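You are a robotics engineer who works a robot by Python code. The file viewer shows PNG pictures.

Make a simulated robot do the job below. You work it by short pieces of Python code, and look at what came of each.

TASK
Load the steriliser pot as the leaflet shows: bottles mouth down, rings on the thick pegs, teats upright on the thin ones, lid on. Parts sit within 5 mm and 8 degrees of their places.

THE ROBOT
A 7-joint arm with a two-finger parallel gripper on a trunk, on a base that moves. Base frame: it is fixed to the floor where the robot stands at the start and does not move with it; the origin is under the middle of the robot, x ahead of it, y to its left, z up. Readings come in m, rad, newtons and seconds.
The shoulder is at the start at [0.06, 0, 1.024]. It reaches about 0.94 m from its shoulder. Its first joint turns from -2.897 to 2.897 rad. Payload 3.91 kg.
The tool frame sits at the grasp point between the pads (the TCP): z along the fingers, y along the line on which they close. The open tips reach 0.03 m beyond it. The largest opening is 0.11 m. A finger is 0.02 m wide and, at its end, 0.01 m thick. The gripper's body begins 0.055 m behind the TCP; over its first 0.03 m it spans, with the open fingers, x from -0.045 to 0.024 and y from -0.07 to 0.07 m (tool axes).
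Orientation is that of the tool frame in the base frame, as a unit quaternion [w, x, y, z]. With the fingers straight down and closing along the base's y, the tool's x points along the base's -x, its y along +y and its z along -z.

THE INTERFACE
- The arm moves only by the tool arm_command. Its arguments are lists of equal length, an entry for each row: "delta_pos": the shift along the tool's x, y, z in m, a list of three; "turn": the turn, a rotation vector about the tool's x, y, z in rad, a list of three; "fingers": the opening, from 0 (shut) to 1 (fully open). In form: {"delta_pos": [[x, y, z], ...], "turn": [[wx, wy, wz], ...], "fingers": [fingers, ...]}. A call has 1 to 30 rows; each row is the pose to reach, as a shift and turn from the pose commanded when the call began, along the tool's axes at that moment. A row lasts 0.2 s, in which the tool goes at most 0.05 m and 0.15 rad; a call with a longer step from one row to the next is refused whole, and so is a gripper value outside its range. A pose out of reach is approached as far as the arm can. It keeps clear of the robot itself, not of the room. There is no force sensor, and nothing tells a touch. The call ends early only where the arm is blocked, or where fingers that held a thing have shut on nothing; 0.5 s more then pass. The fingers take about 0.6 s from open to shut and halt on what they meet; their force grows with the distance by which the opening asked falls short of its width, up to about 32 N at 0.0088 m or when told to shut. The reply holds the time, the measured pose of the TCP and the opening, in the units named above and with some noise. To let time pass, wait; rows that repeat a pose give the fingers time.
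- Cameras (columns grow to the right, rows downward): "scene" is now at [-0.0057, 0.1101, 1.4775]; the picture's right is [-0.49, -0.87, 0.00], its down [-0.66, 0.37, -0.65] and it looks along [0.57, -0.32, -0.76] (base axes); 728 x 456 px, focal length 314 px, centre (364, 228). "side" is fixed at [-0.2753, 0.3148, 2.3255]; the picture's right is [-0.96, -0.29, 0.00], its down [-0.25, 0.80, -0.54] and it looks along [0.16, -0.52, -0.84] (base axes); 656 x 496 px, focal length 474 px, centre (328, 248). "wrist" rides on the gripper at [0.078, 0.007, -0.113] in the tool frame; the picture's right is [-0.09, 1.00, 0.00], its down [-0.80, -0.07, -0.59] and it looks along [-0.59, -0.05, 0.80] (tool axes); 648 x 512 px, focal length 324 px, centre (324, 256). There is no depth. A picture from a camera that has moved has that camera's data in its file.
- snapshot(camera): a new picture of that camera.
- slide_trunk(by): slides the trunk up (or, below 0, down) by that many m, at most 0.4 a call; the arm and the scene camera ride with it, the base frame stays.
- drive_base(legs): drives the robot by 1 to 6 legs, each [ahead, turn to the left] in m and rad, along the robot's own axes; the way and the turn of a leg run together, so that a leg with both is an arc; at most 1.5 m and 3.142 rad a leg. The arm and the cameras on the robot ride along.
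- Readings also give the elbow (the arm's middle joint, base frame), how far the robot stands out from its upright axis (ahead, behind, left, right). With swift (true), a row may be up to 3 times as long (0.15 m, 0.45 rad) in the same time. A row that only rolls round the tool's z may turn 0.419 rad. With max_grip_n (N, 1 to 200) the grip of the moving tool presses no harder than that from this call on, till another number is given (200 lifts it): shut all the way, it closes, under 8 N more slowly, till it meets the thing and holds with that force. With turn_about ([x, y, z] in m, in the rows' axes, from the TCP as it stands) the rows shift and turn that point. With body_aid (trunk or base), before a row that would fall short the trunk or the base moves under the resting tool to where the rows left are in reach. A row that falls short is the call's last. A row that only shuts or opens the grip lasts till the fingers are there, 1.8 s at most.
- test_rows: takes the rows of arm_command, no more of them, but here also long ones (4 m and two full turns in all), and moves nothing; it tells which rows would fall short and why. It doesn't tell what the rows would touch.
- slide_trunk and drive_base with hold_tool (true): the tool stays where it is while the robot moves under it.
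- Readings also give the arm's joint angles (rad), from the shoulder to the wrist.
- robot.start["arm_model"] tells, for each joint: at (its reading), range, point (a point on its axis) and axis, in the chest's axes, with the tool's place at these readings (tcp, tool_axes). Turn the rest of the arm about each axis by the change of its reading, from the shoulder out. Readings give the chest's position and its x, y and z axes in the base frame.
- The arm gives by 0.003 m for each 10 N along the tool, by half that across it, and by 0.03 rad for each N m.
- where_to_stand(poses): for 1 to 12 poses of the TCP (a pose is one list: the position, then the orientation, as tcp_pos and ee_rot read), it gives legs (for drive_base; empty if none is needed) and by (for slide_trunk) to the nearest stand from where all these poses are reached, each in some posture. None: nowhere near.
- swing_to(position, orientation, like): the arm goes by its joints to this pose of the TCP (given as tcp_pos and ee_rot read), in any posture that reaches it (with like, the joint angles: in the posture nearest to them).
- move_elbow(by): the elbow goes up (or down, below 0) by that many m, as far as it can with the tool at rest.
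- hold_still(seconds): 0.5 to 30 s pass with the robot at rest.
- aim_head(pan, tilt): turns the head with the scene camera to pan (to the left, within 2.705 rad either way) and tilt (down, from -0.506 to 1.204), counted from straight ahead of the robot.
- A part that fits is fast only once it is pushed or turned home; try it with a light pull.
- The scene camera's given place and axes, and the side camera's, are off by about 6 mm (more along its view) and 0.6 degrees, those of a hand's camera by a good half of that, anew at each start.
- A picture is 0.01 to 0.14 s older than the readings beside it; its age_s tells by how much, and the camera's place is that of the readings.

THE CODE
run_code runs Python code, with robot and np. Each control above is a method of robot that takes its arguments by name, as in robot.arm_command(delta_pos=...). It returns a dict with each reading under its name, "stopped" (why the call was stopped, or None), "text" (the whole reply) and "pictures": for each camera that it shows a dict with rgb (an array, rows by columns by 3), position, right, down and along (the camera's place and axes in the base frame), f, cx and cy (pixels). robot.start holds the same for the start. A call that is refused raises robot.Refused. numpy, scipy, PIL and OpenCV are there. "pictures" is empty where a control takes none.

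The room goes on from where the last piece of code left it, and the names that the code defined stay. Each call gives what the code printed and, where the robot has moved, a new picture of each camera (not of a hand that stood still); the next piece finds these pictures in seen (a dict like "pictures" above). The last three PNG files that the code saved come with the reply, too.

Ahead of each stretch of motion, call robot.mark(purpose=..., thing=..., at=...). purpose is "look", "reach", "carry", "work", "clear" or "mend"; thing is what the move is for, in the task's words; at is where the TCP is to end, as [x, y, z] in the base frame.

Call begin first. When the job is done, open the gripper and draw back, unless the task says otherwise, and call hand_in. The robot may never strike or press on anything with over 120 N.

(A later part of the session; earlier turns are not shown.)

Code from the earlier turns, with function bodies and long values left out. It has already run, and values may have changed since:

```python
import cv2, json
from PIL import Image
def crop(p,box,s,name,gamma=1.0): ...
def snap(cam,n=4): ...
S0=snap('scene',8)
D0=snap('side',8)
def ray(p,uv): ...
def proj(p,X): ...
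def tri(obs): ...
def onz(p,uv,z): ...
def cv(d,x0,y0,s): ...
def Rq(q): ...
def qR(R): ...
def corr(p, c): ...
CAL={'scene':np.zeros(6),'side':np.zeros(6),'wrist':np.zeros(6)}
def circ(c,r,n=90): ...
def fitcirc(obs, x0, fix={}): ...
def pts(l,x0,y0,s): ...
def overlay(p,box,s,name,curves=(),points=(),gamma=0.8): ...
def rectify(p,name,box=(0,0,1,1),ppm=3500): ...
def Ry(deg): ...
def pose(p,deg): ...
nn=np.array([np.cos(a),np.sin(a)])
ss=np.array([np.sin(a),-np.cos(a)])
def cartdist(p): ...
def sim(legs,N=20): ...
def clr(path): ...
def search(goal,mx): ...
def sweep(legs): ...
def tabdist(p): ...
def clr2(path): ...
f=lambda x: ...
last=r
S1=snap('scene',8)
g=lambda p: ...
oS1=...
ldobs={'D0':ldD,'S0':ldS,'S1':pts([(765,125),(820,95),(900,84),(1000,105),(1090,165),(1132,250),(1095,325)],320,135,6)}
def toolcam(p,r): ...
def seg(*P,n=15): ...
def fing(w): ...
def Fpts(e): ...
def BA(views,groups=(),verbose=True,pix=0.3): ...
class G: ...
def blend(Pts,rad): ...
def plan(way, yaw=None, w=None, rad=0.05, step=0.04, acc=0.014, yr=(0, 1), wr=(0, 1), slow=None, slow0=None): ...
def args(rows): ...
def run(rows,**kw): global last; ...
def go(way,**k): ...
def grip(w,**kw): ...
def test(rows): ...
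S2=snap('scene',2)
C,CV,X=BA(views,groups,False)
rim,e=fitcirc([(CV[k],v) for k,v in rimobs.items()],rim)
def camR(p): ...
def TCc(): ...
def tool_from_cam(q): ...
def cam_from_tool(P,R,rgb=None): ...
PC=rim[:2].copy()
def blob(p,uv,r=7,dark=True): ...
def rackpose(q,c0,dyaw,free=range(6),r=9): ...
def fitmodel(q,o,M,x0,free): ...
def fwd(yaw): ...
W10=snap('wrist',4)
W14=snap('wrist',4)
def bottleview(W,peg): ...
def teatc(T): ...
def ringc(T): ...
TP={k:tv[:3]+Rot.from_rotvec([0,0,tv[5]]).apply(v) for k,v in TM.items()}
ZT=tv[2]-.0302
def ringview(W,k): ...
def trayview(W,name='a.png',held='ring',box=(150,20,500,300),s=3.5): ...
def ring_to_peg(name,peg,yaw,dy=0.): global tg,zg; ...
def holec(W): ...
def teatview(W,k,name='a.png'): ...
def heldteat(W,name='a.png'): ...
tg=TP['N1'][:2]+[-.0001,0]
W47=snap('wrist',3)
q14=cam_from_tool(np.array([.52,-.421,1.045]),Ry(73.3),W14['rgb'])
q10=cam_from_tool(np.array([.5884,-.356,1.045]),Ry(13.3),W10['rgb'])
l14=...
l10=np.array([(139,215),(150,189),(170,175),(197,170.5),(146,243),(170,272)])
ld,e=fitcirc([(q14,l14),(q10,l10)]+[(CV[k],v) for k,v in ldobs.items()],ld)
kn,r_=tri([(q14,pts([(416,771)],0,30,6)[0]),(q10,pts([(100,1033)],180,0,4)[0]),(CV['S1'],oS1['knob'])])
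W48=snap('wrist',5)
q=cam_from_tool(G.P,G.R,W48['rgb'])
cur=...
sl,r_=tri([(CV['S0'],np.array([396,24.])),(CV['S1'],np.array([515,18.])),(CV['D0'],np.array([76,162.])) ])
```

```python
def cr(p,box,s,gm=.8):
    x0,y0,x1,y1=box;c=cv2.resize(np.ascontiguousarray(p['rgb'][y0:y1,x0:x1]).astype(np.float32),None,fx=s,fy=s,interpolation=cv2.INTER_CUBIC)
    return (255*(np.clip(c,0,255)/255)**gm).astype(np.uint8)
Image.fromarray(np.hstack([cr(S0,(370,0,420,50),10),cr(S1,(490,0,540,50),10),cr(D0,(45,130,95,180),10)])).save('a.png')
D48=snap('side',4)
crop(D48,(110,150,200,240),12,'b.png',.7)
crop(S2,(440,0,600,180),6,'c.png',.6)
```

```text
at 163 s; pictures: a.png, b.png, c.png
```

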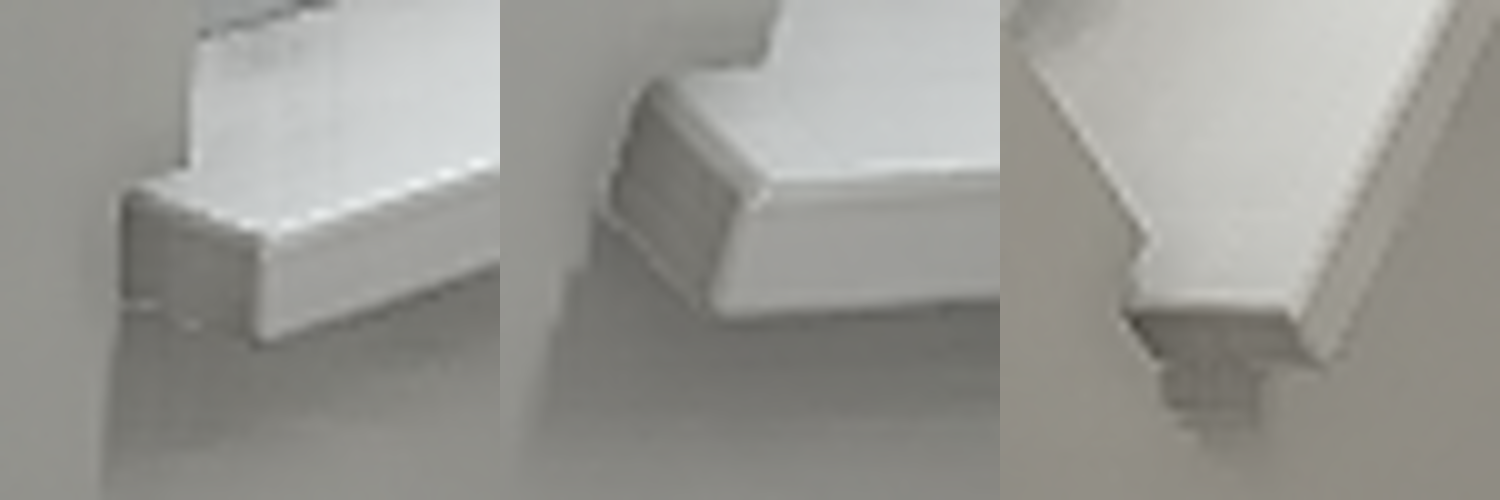

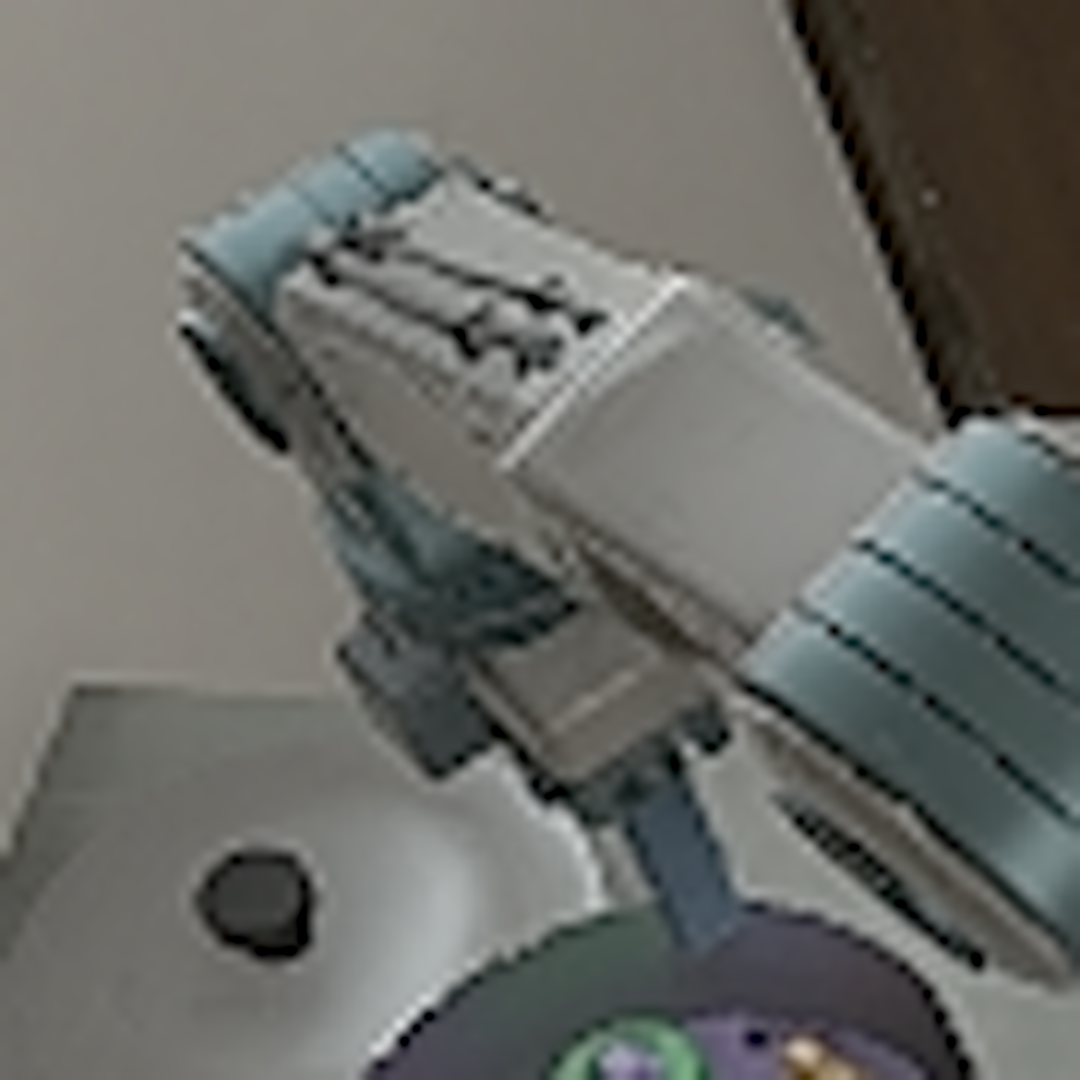

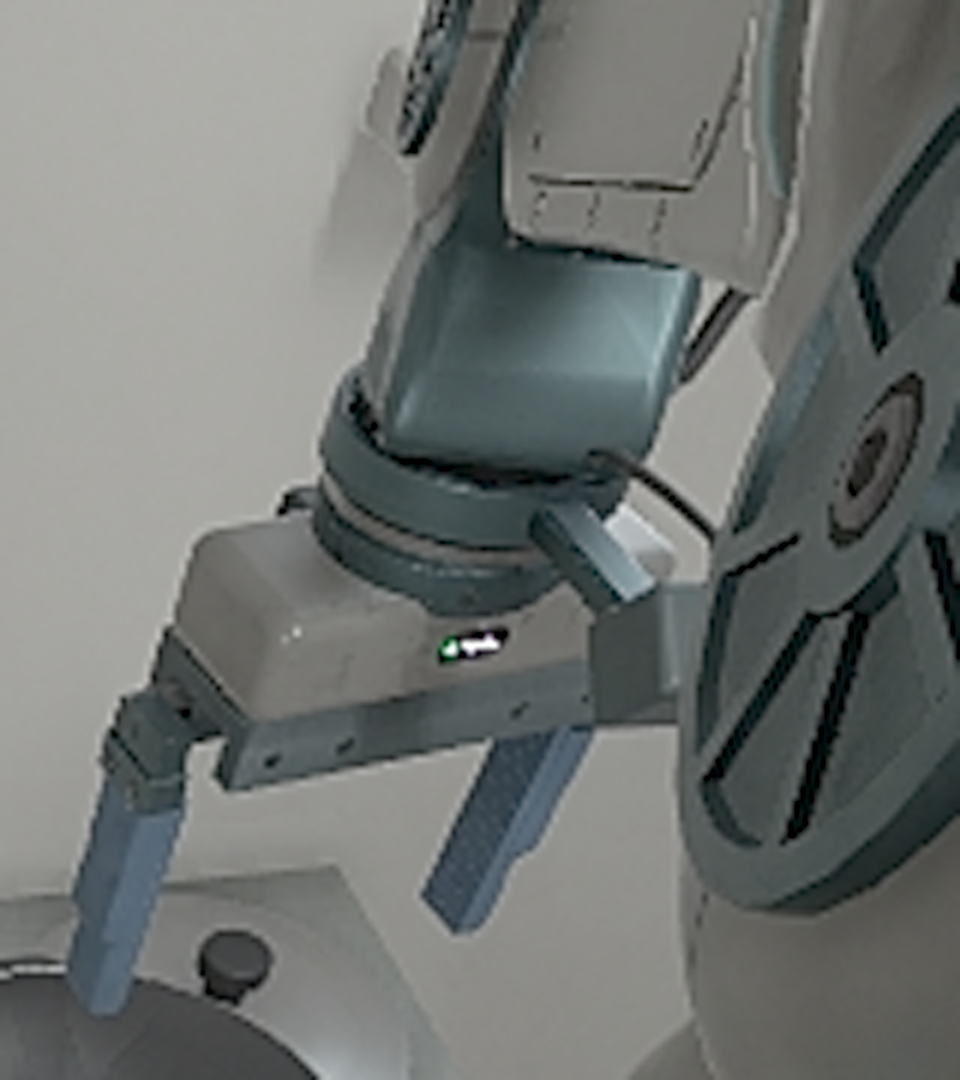

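```python
SL={}
for nm,(p0,p1,p2) in dict(tf=((262,237),(255,200),(297,310)),bf=((258,343),(215,318),(328,365)),tw=((122,192),(152,78),(120,310))).items():
    P_,r_=tri([(CV['S0'],pts([p0],370,0,10)[0]),(CV['S1'],pts([p1],490,0,10)[0]),(CV['D0'],pts([p2],45,130,10)[0])]);SL[nm]=np.r_[P_[:2]@nn,P_[:2]@ss,P_[2]];print(nm,SL[nm],r_)
def ns(n,s,z): return np.r_[n*nn+s*ss,z]
def sillgap(rows):
    out=[]
    for p,y,w in rows:
        for dz in (.08,.14,.205):
            d=np.array([max(min(SL['tf'][0],SL['bf'][0])-p[:2]@nn,0),max(SL['tf'][1]-p[:2]@ss,0),max(SL['bf'][2]-p[2]-dz,p[2]+dz-SL['tf'][2],0)]);out.append(np.linalg.norm(d)-.057)
    return min(out)
kN,kS=kn[:2]@nn,kn[:2]@ss
rows=plan([ns(.565,kS,1.025),ns(kN-.016,kS,.882)],yaw=13,rad=.07,yr=(0,.75),step=.035,acc=.012)
print('sill gap',sillgap(rows));assert sillgap(rows)>.028
run(rows)
W49=snap('wrist',4);W49c=(G.P,G.R)
q=cam_from_tool(G.P,G.R,W49['rgb'])
overlay(q,(160,0,500,290),3.5,'a.png',[circ(ld[:3],ld[3]),circ(kn,.017,40),circ(kn-[0,0,.012],.018,40)])
```

```text
tf [0.7189 0.6463 1.1748] [[0.7, 0.5], [0.6, -0.9], [-0.6, 0.5]]
bf [0.7196 0.6467 1.1491] [[0.3, -0.1], [0.3, -0.0], [-0.4, 0.3]]
tw [0.775  0.6434 1.1765] [[0.2, -0.2], [-0.3, 0.4], [-0.1, -0.1]]
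sill gap 0.04632513598252078
t 166.1 n 12 cmd [ 0.7616 -0.4864  0.882 ] 13.0 err mm [ 0.7 -0.7  0. ] rot [-0.0002  0.002  -0.0005] w 0.0595 q [0.122, 1.066, -0.803, 1.145, 0.738, 1.21, -0.88] chest 1.0247
at 166 s; pictures: scene, wrist, side, a.png
```

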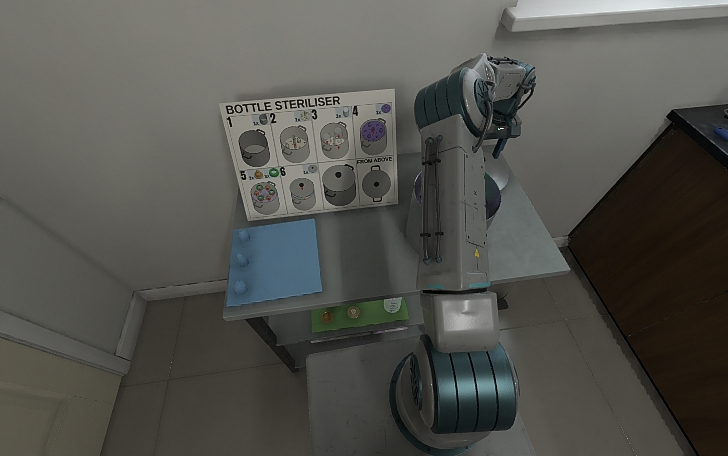

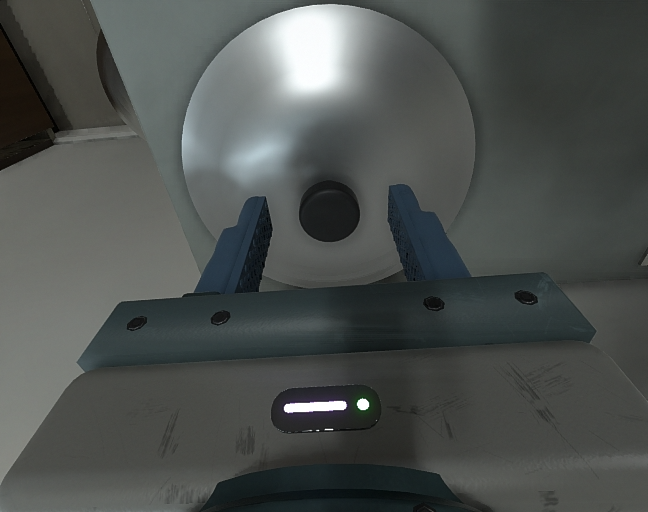

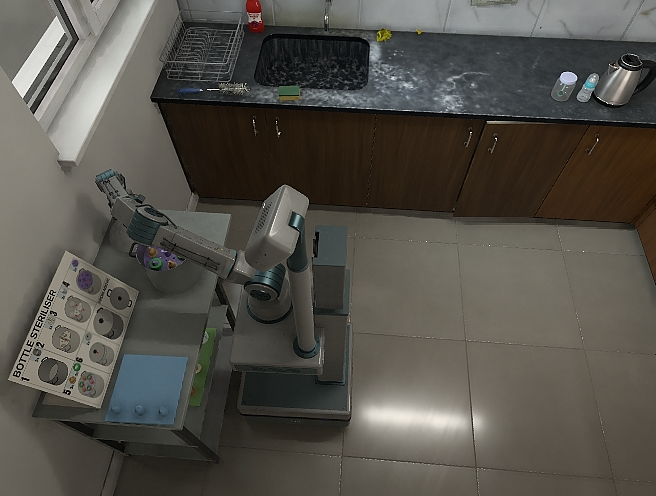

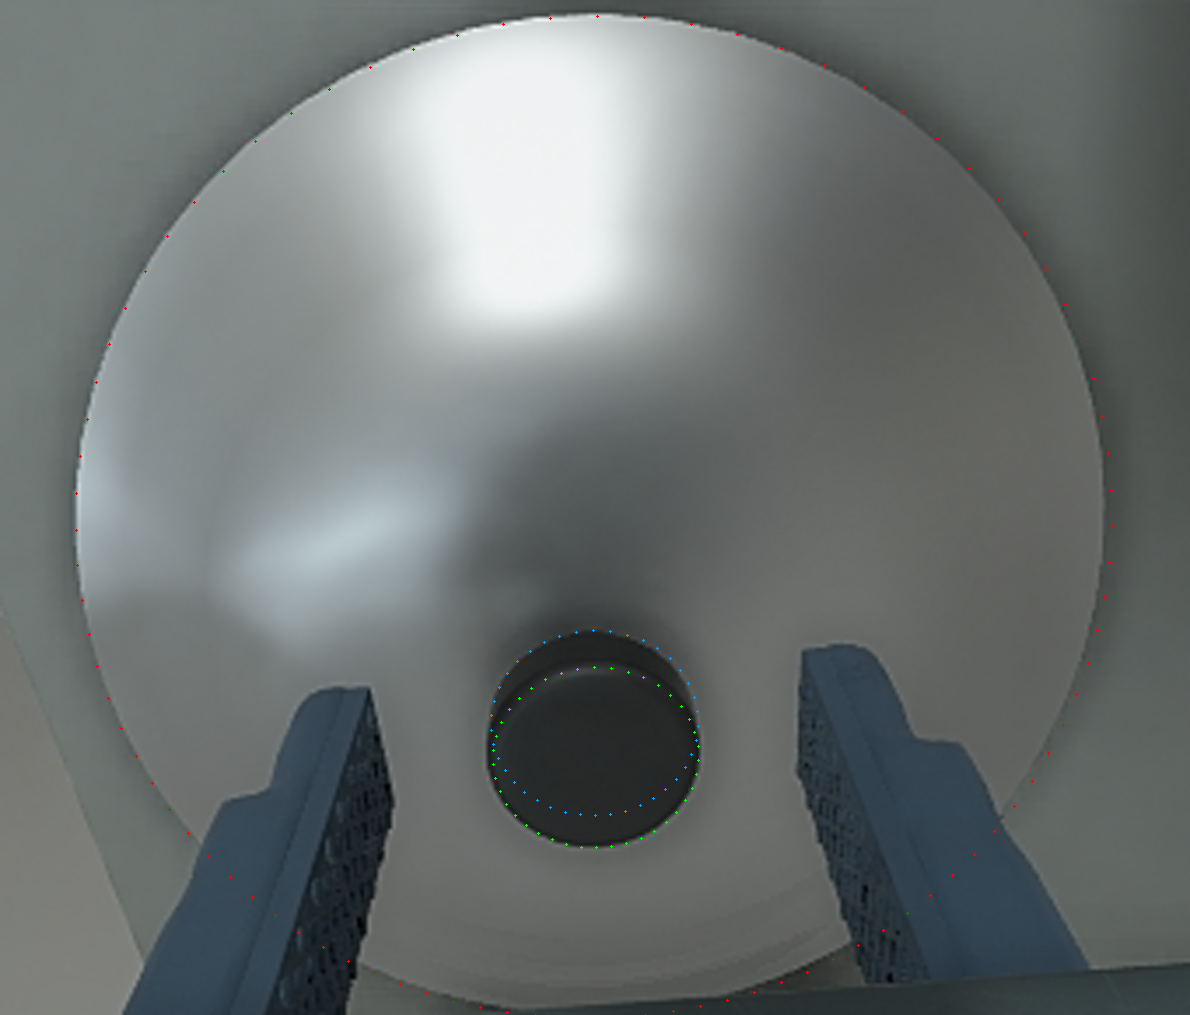

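```python
print(last['elbow'])
go([[kn[0]+.0001,kn[1]-.0004,.844]],step=.018)
r=grip(0,max_grip_n=32);assert .031<r['width']<.039
W50=snap('wrist',2)
tg=np.array([.5356,-.3690])
robot.mark(purpose='carry',thing='lid',at=[*tg,1.005])
rows=plan([G.P+[0,0,.015],ns(.615,kS+.004,.93),ns(.612,kS+.004,1.062),[*tg,1.062],[*tg,1.026]],rad=[.01,.04,.06,.035],step=.033,acc=.01,slow0=(.008,.008))
print('sill gap',sillgap(rows));assert sillgap(rows)>.035
run(rows)
W51=snap('wrist',4);W51c=(G.P,G.R);S51=snap('scene',3);D51=snap('side',3)
q=cam_from_tool(G.P,G.R,W51['rgb'])
overlay(q,(120,0,540,300),3,'a.png',[circ(G.P+[0,0,.788-.844],.0989),circ(G.P+[0,0,kn[2]-.844],.017,40),circ([*tg,.947],.095)])
```

```text
[0.4774, -0.3006, 1.1868]
t 167.4 n 4 cmd [ 0.7773 -0.4832  0.844 ] 13.0 err mm [-0.6 -1.  -1.4] rot [-0.0002  0.002  -0.0005] w 0.0595 q [0.138, 1.154, -0.794, 1.075, 0.778, 1.19, -0.862] chest 1.0247
t 167.9 n 1 cmd [ 0.7773 -0.4832  0.844 ] 13.0 err mm [-0.5 -0.9 -1.4] rot [-0.0002  0.002  -0.0005] w 0.0349 q [0.138, 1.154, -0.794, 1.075, 0.778, 1.19, -0.862] chest 1.0247
sill gap 0.04196128905176159
t 172.0 n 18 cmd [ 0.5356 -0.369   1.026 ] 13.0 err mm [ 1.3 -0.6  0.3] rot [-0.0002  0.002  -0.0005] w 0.0349 q [-0.625, 0.318, -1.169, 2.009, 0.34, 1.033, -0.688] chest 1.0242
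at 172 s; pictures: scene, wrist, side, a.png
```

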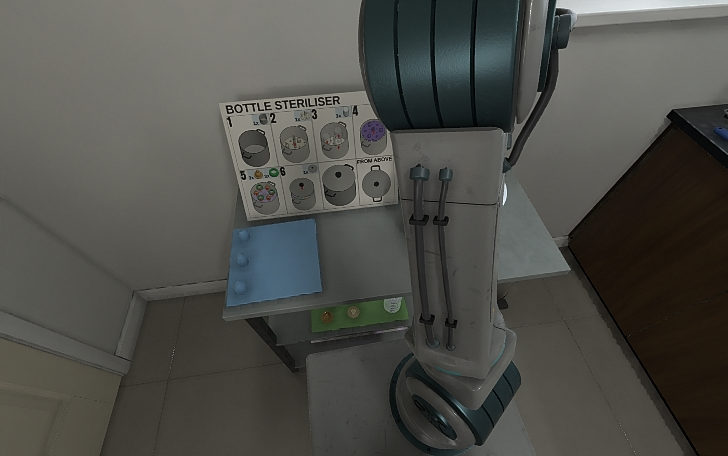

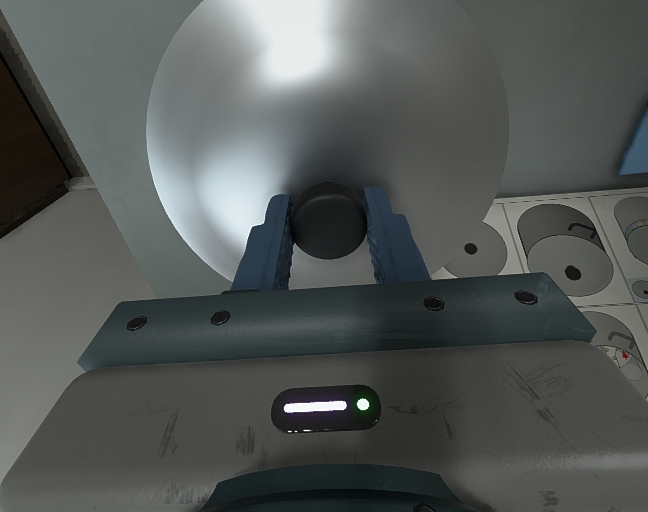

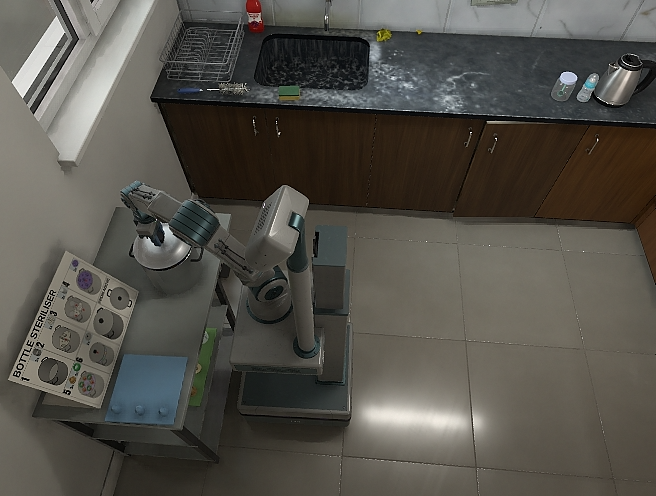

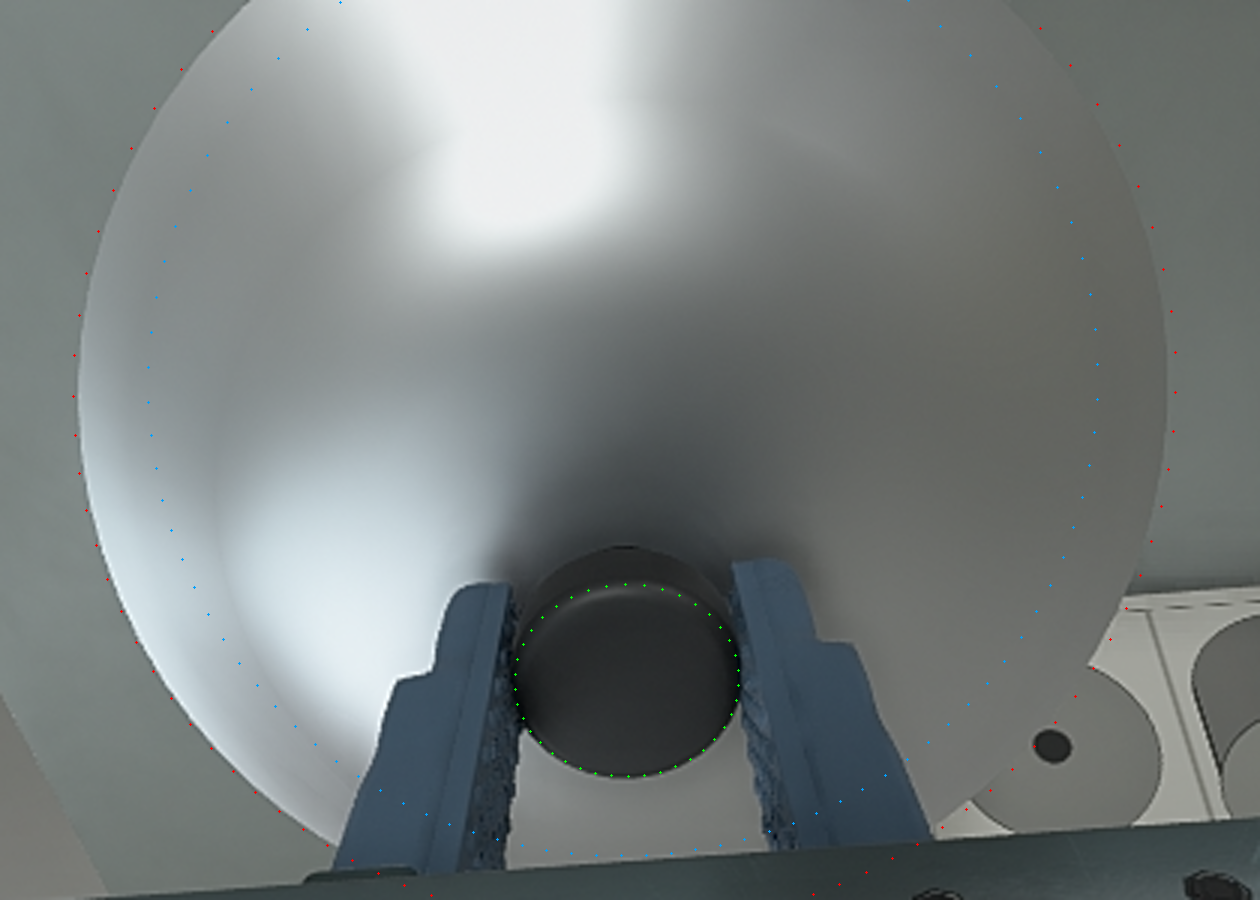

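```python
go([[tg[0]-.0003,tg[1],1.0035]],step=.005)
W52=snap('wrist',4);D52=snap('side',6)
q=cam_from_tool(G.P,G.R,W52['rgb'])
print('cam z err',tool_from_cam(corr(W52,CAL['wrist']))[0]-G.P, tool_from_cam(corr(W51,CAL['wrist']))[0]-W51c[0])
overlay(q,(120,0,540,300),3,'a.png',[circ(G.P+[0,0,.788-.844],.0989),circ(G.P+[0,0,kn[2]-.844],.017,40)])
d=dict(CV['D0']);d['rgb']=D52['rgb']
overlay(d,(120,210,215,300),11,'b.png',[circ([*PC,.949],.0985)])
```

```text
t 173.2 n 5 cmd [ 0.5353 -0.369   1.0035] 13.0 err mm [0.5 0.7 3.1] rot [0.002  0.0002 0.0017] w 0.0349 q [-0.599, 0.356, -1.15, 2.039, 0.391, 0.99, -0.731] chest 1.0242
cam z err [-0.0007 -0.0002  0.0038] [-0.0004 -0.001  -0.0001]
at 173 s; pictures: scene, wrist, side, a.png, b.png
```

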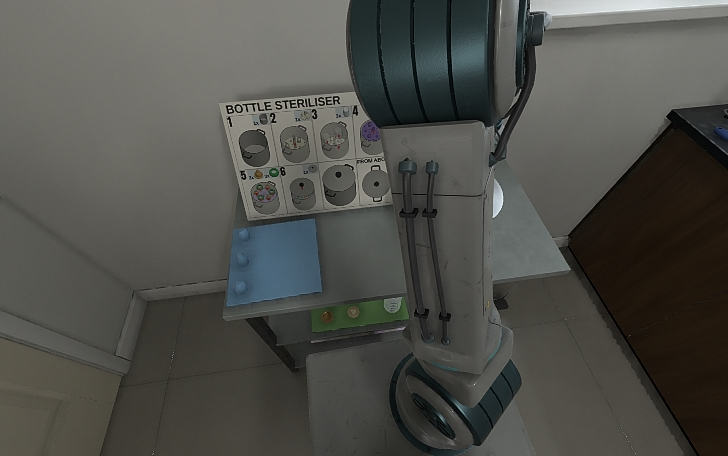

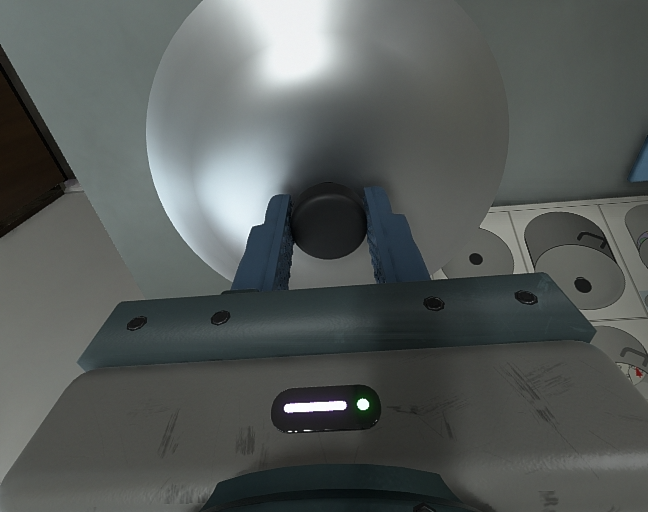

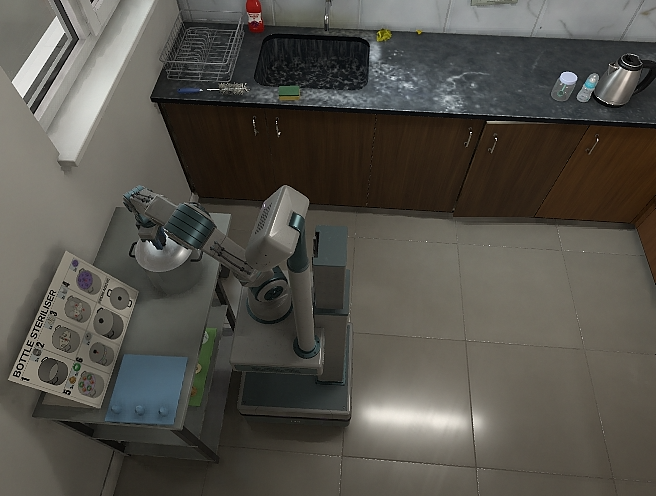

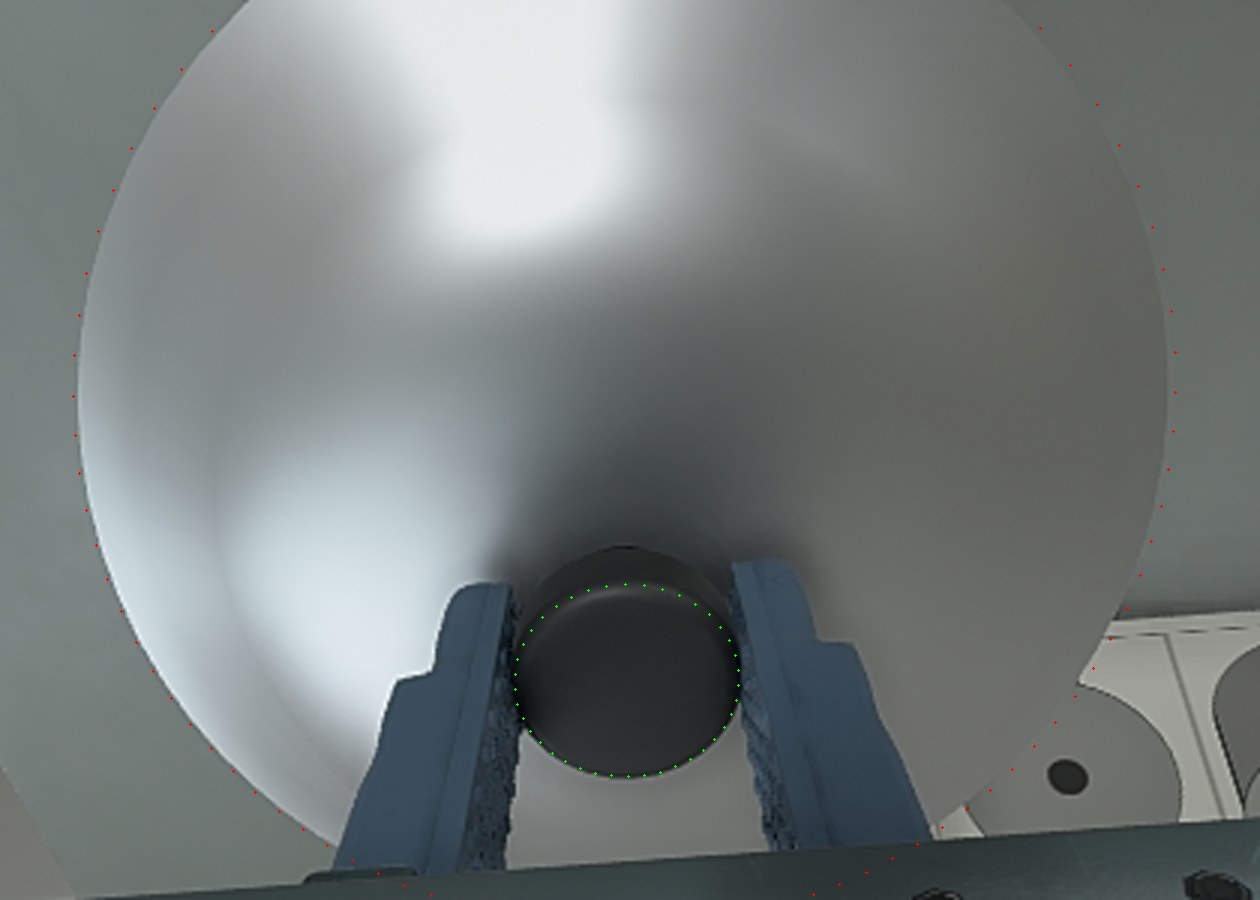

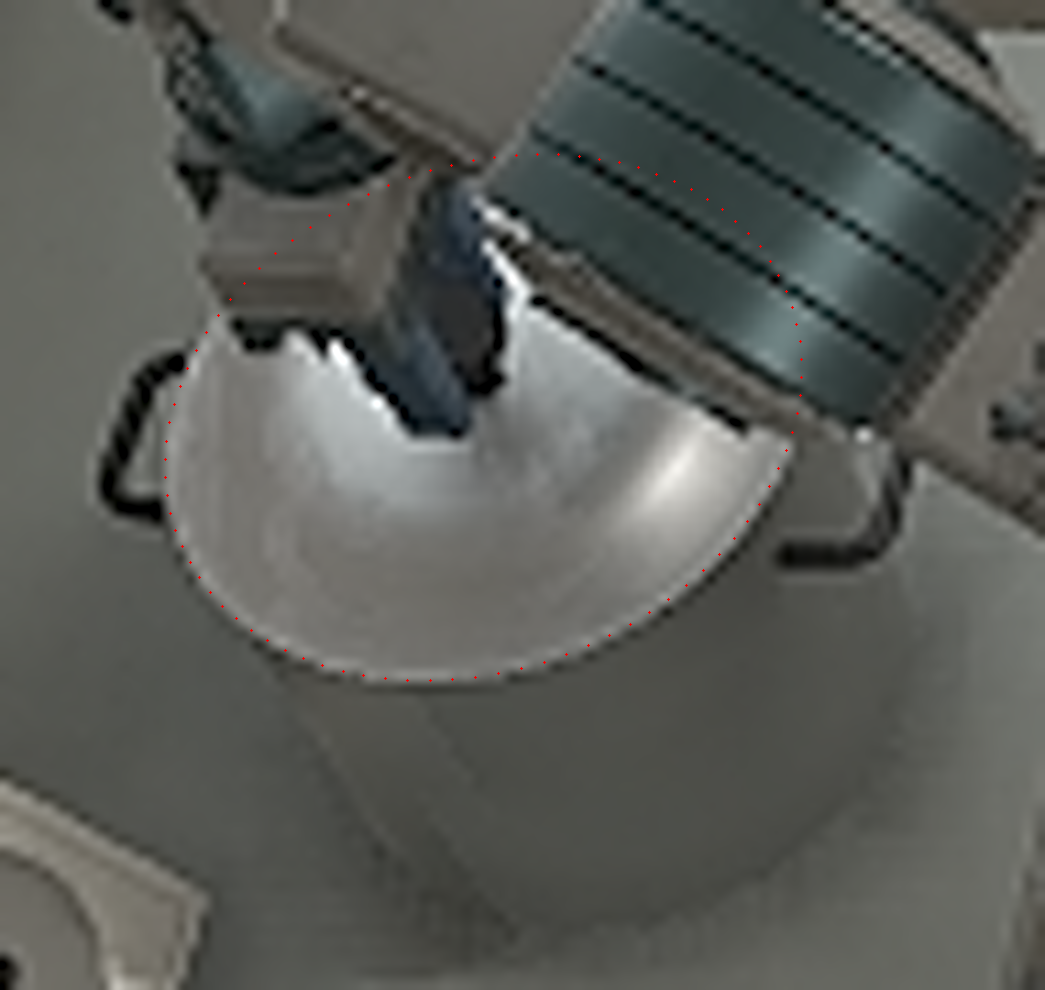

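```python
robot.mark(purpose='clear',thing='lid',at=[.44,-.52,1.13])
grip(.06)
go([[G.P[0],G.P[1],1.10],[.44,-.52,1.13]],w=.11,rad=.055,wr=(.25,.9),step=.035)
W53=snap('wrist',6);S53=snap('scene',6);D53=snap('side',6)
q=cam_from_tool(G.P,G.R,W53['rgb'])
pc=np.array([.5356,-.3688])
cur=[circ([*pc,.9495],.0985),circ([*pc,.9955],.017,40),circ([*pc,.779],.095)]
overlay(q,(330,40,648,290),4,'a.png',cur,gamma=.7)
s_=dict(CV['S1']);s_['rgb']=S53['rgb'];overlay(s_,(390,135,520,275),8,'b.png',cur,gamma=.7)
d=dict(CV['D0']);d['rgb']=D53['rgb'];overlay(d,(120,205,215,300),11,'c.png',cur)
```

```text
t 173.8 n 1 cmd [ 0.5353 -0.369   1.0035] 13.0 err mm [-1.1  0.9 -0.4] rot [ 0.002   0.0002 -0.0005] w 0.0599 q [-0.595, 0.36, -1.145, 2.044, 0.396, 0.983, -0.737] chest 1.0228
t 176.3 n 10 cmd [ 0.44 -0.52  1.13] 13.0 err mm [-0.3 -0.4  1.1] rot [0.     0.     0.0017] w 0.1094 q [-0.677, -0.251, -1.302, 1.922, -0.251, 1.295, -0.529] chest 1.0239
at 176 s; pictures: scene, wrist, side, a.png, b.png, c.png
```

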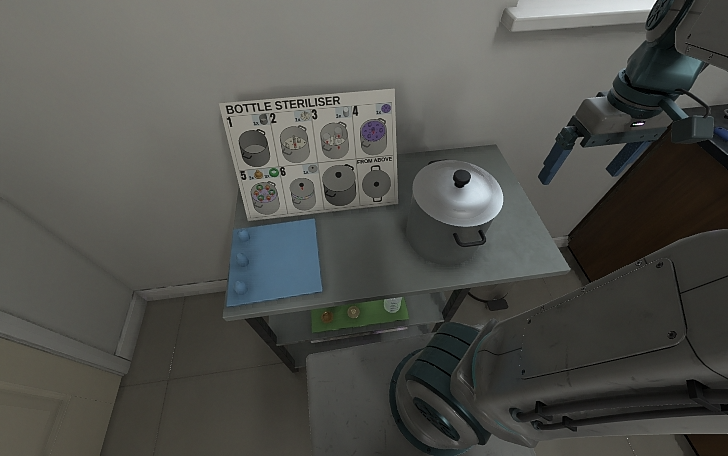

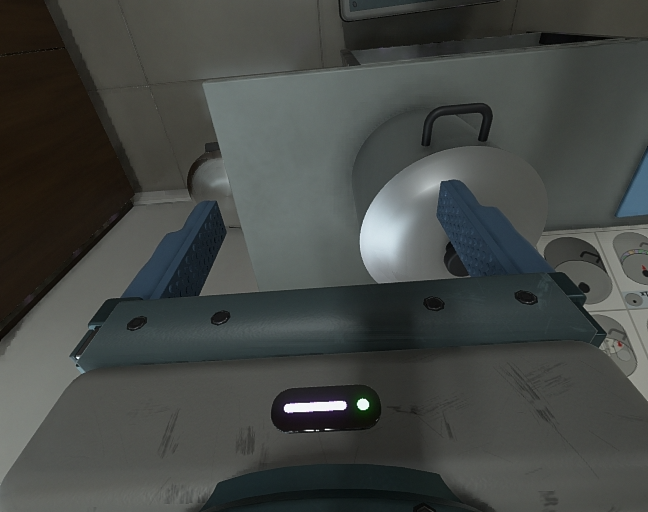

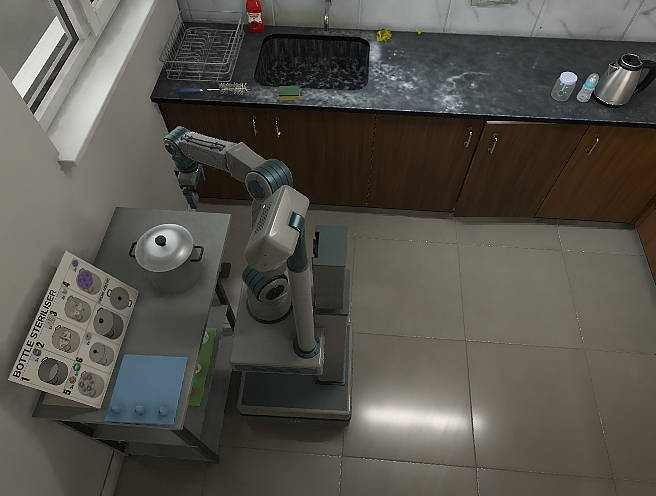

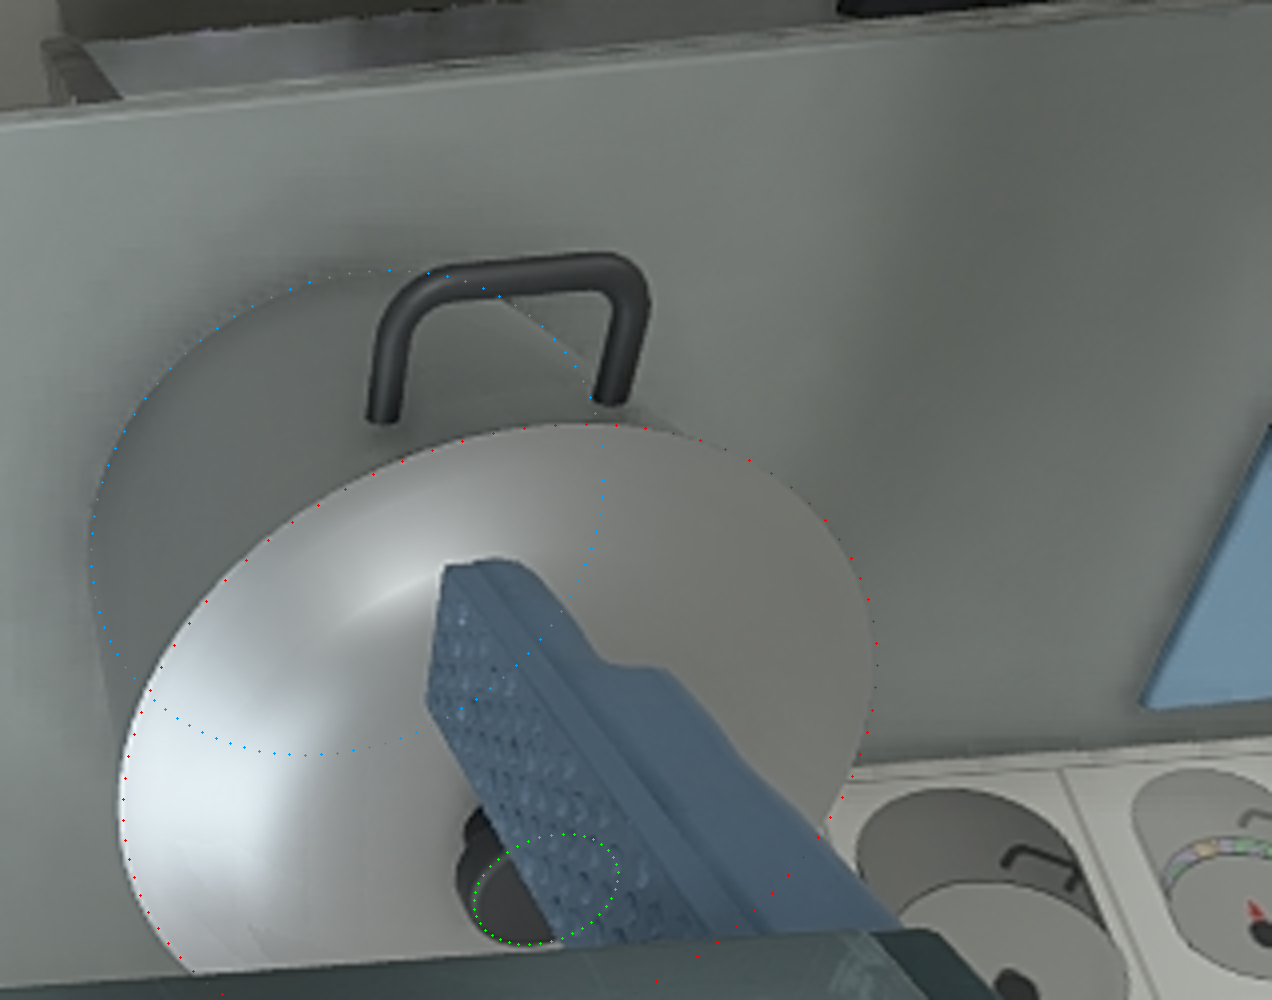

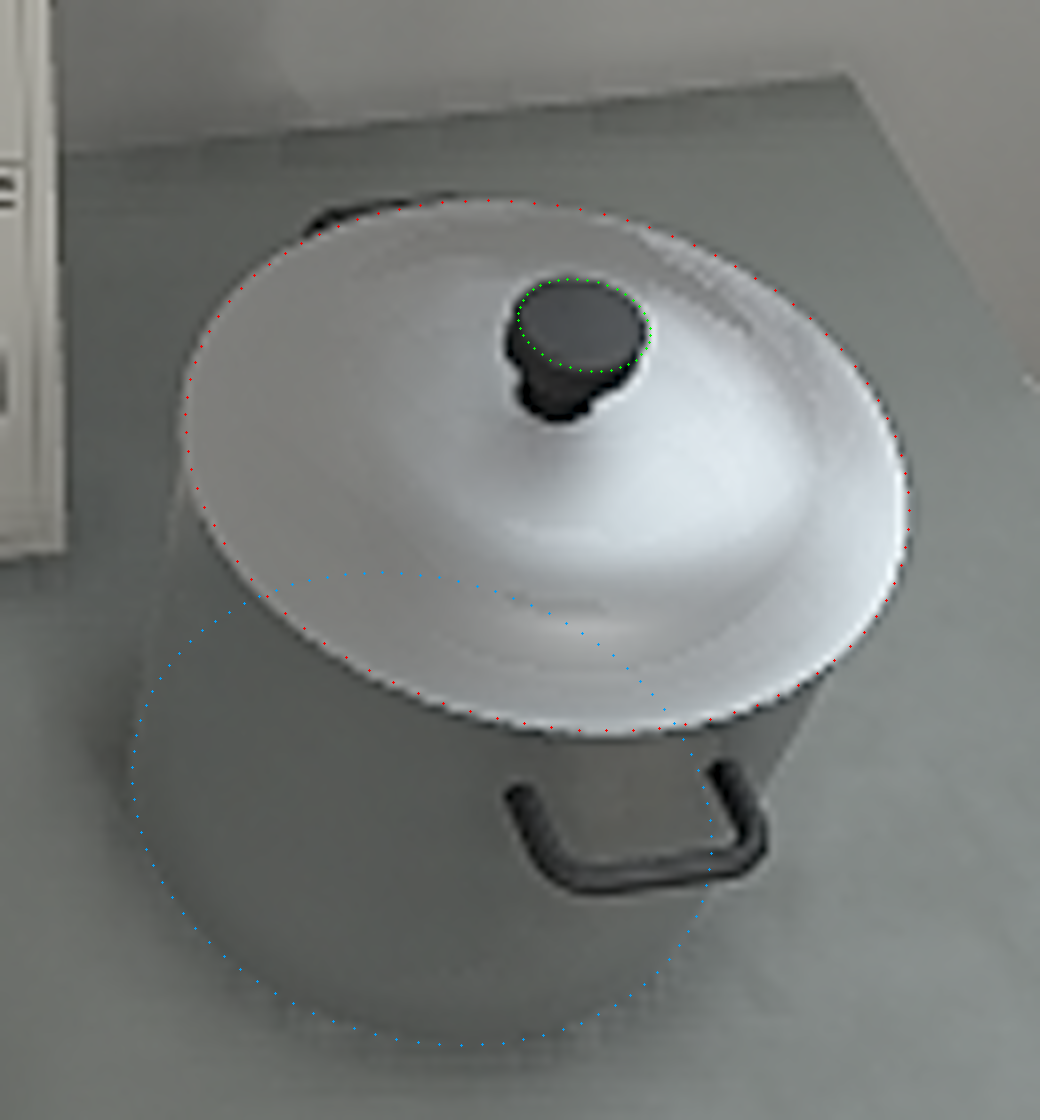

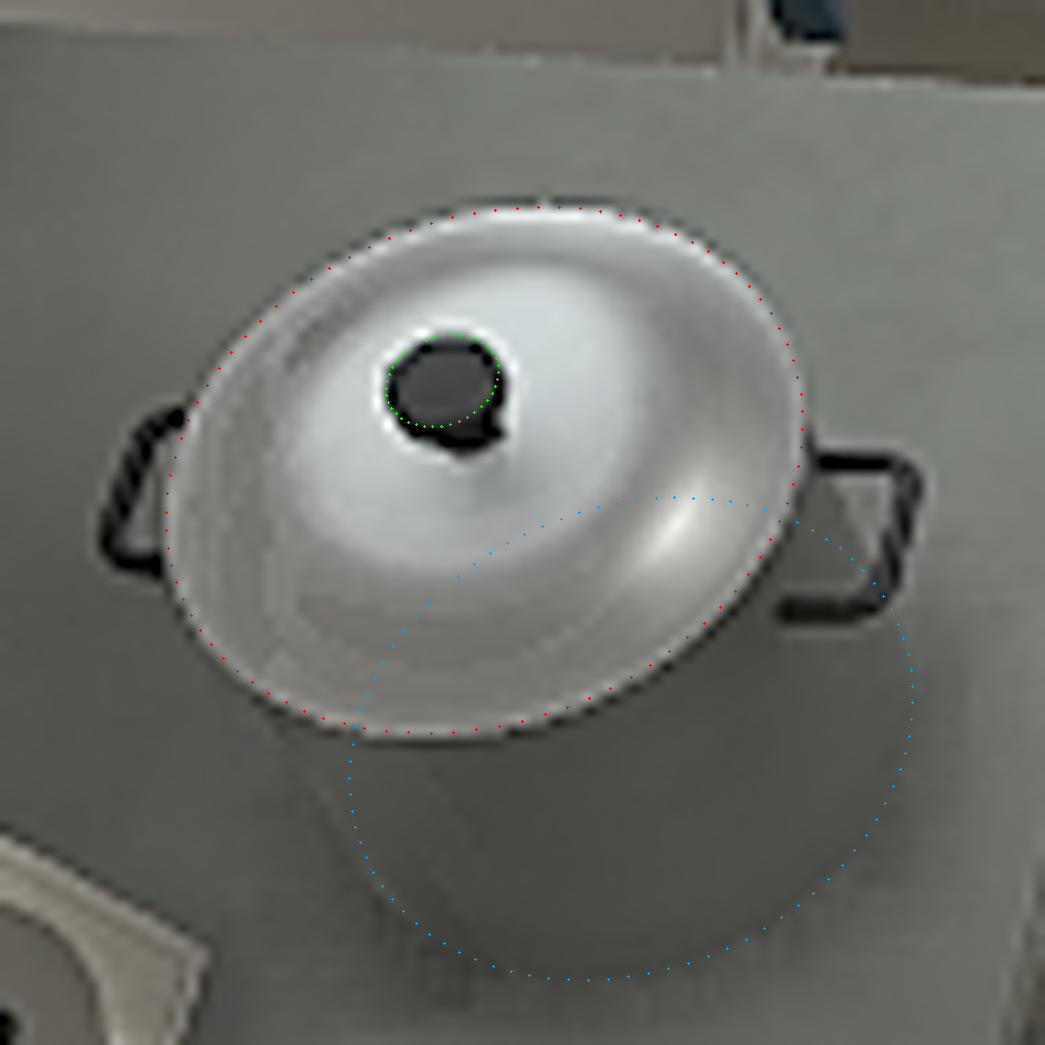

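Request:
hand_in()

```text
Handed in.
```

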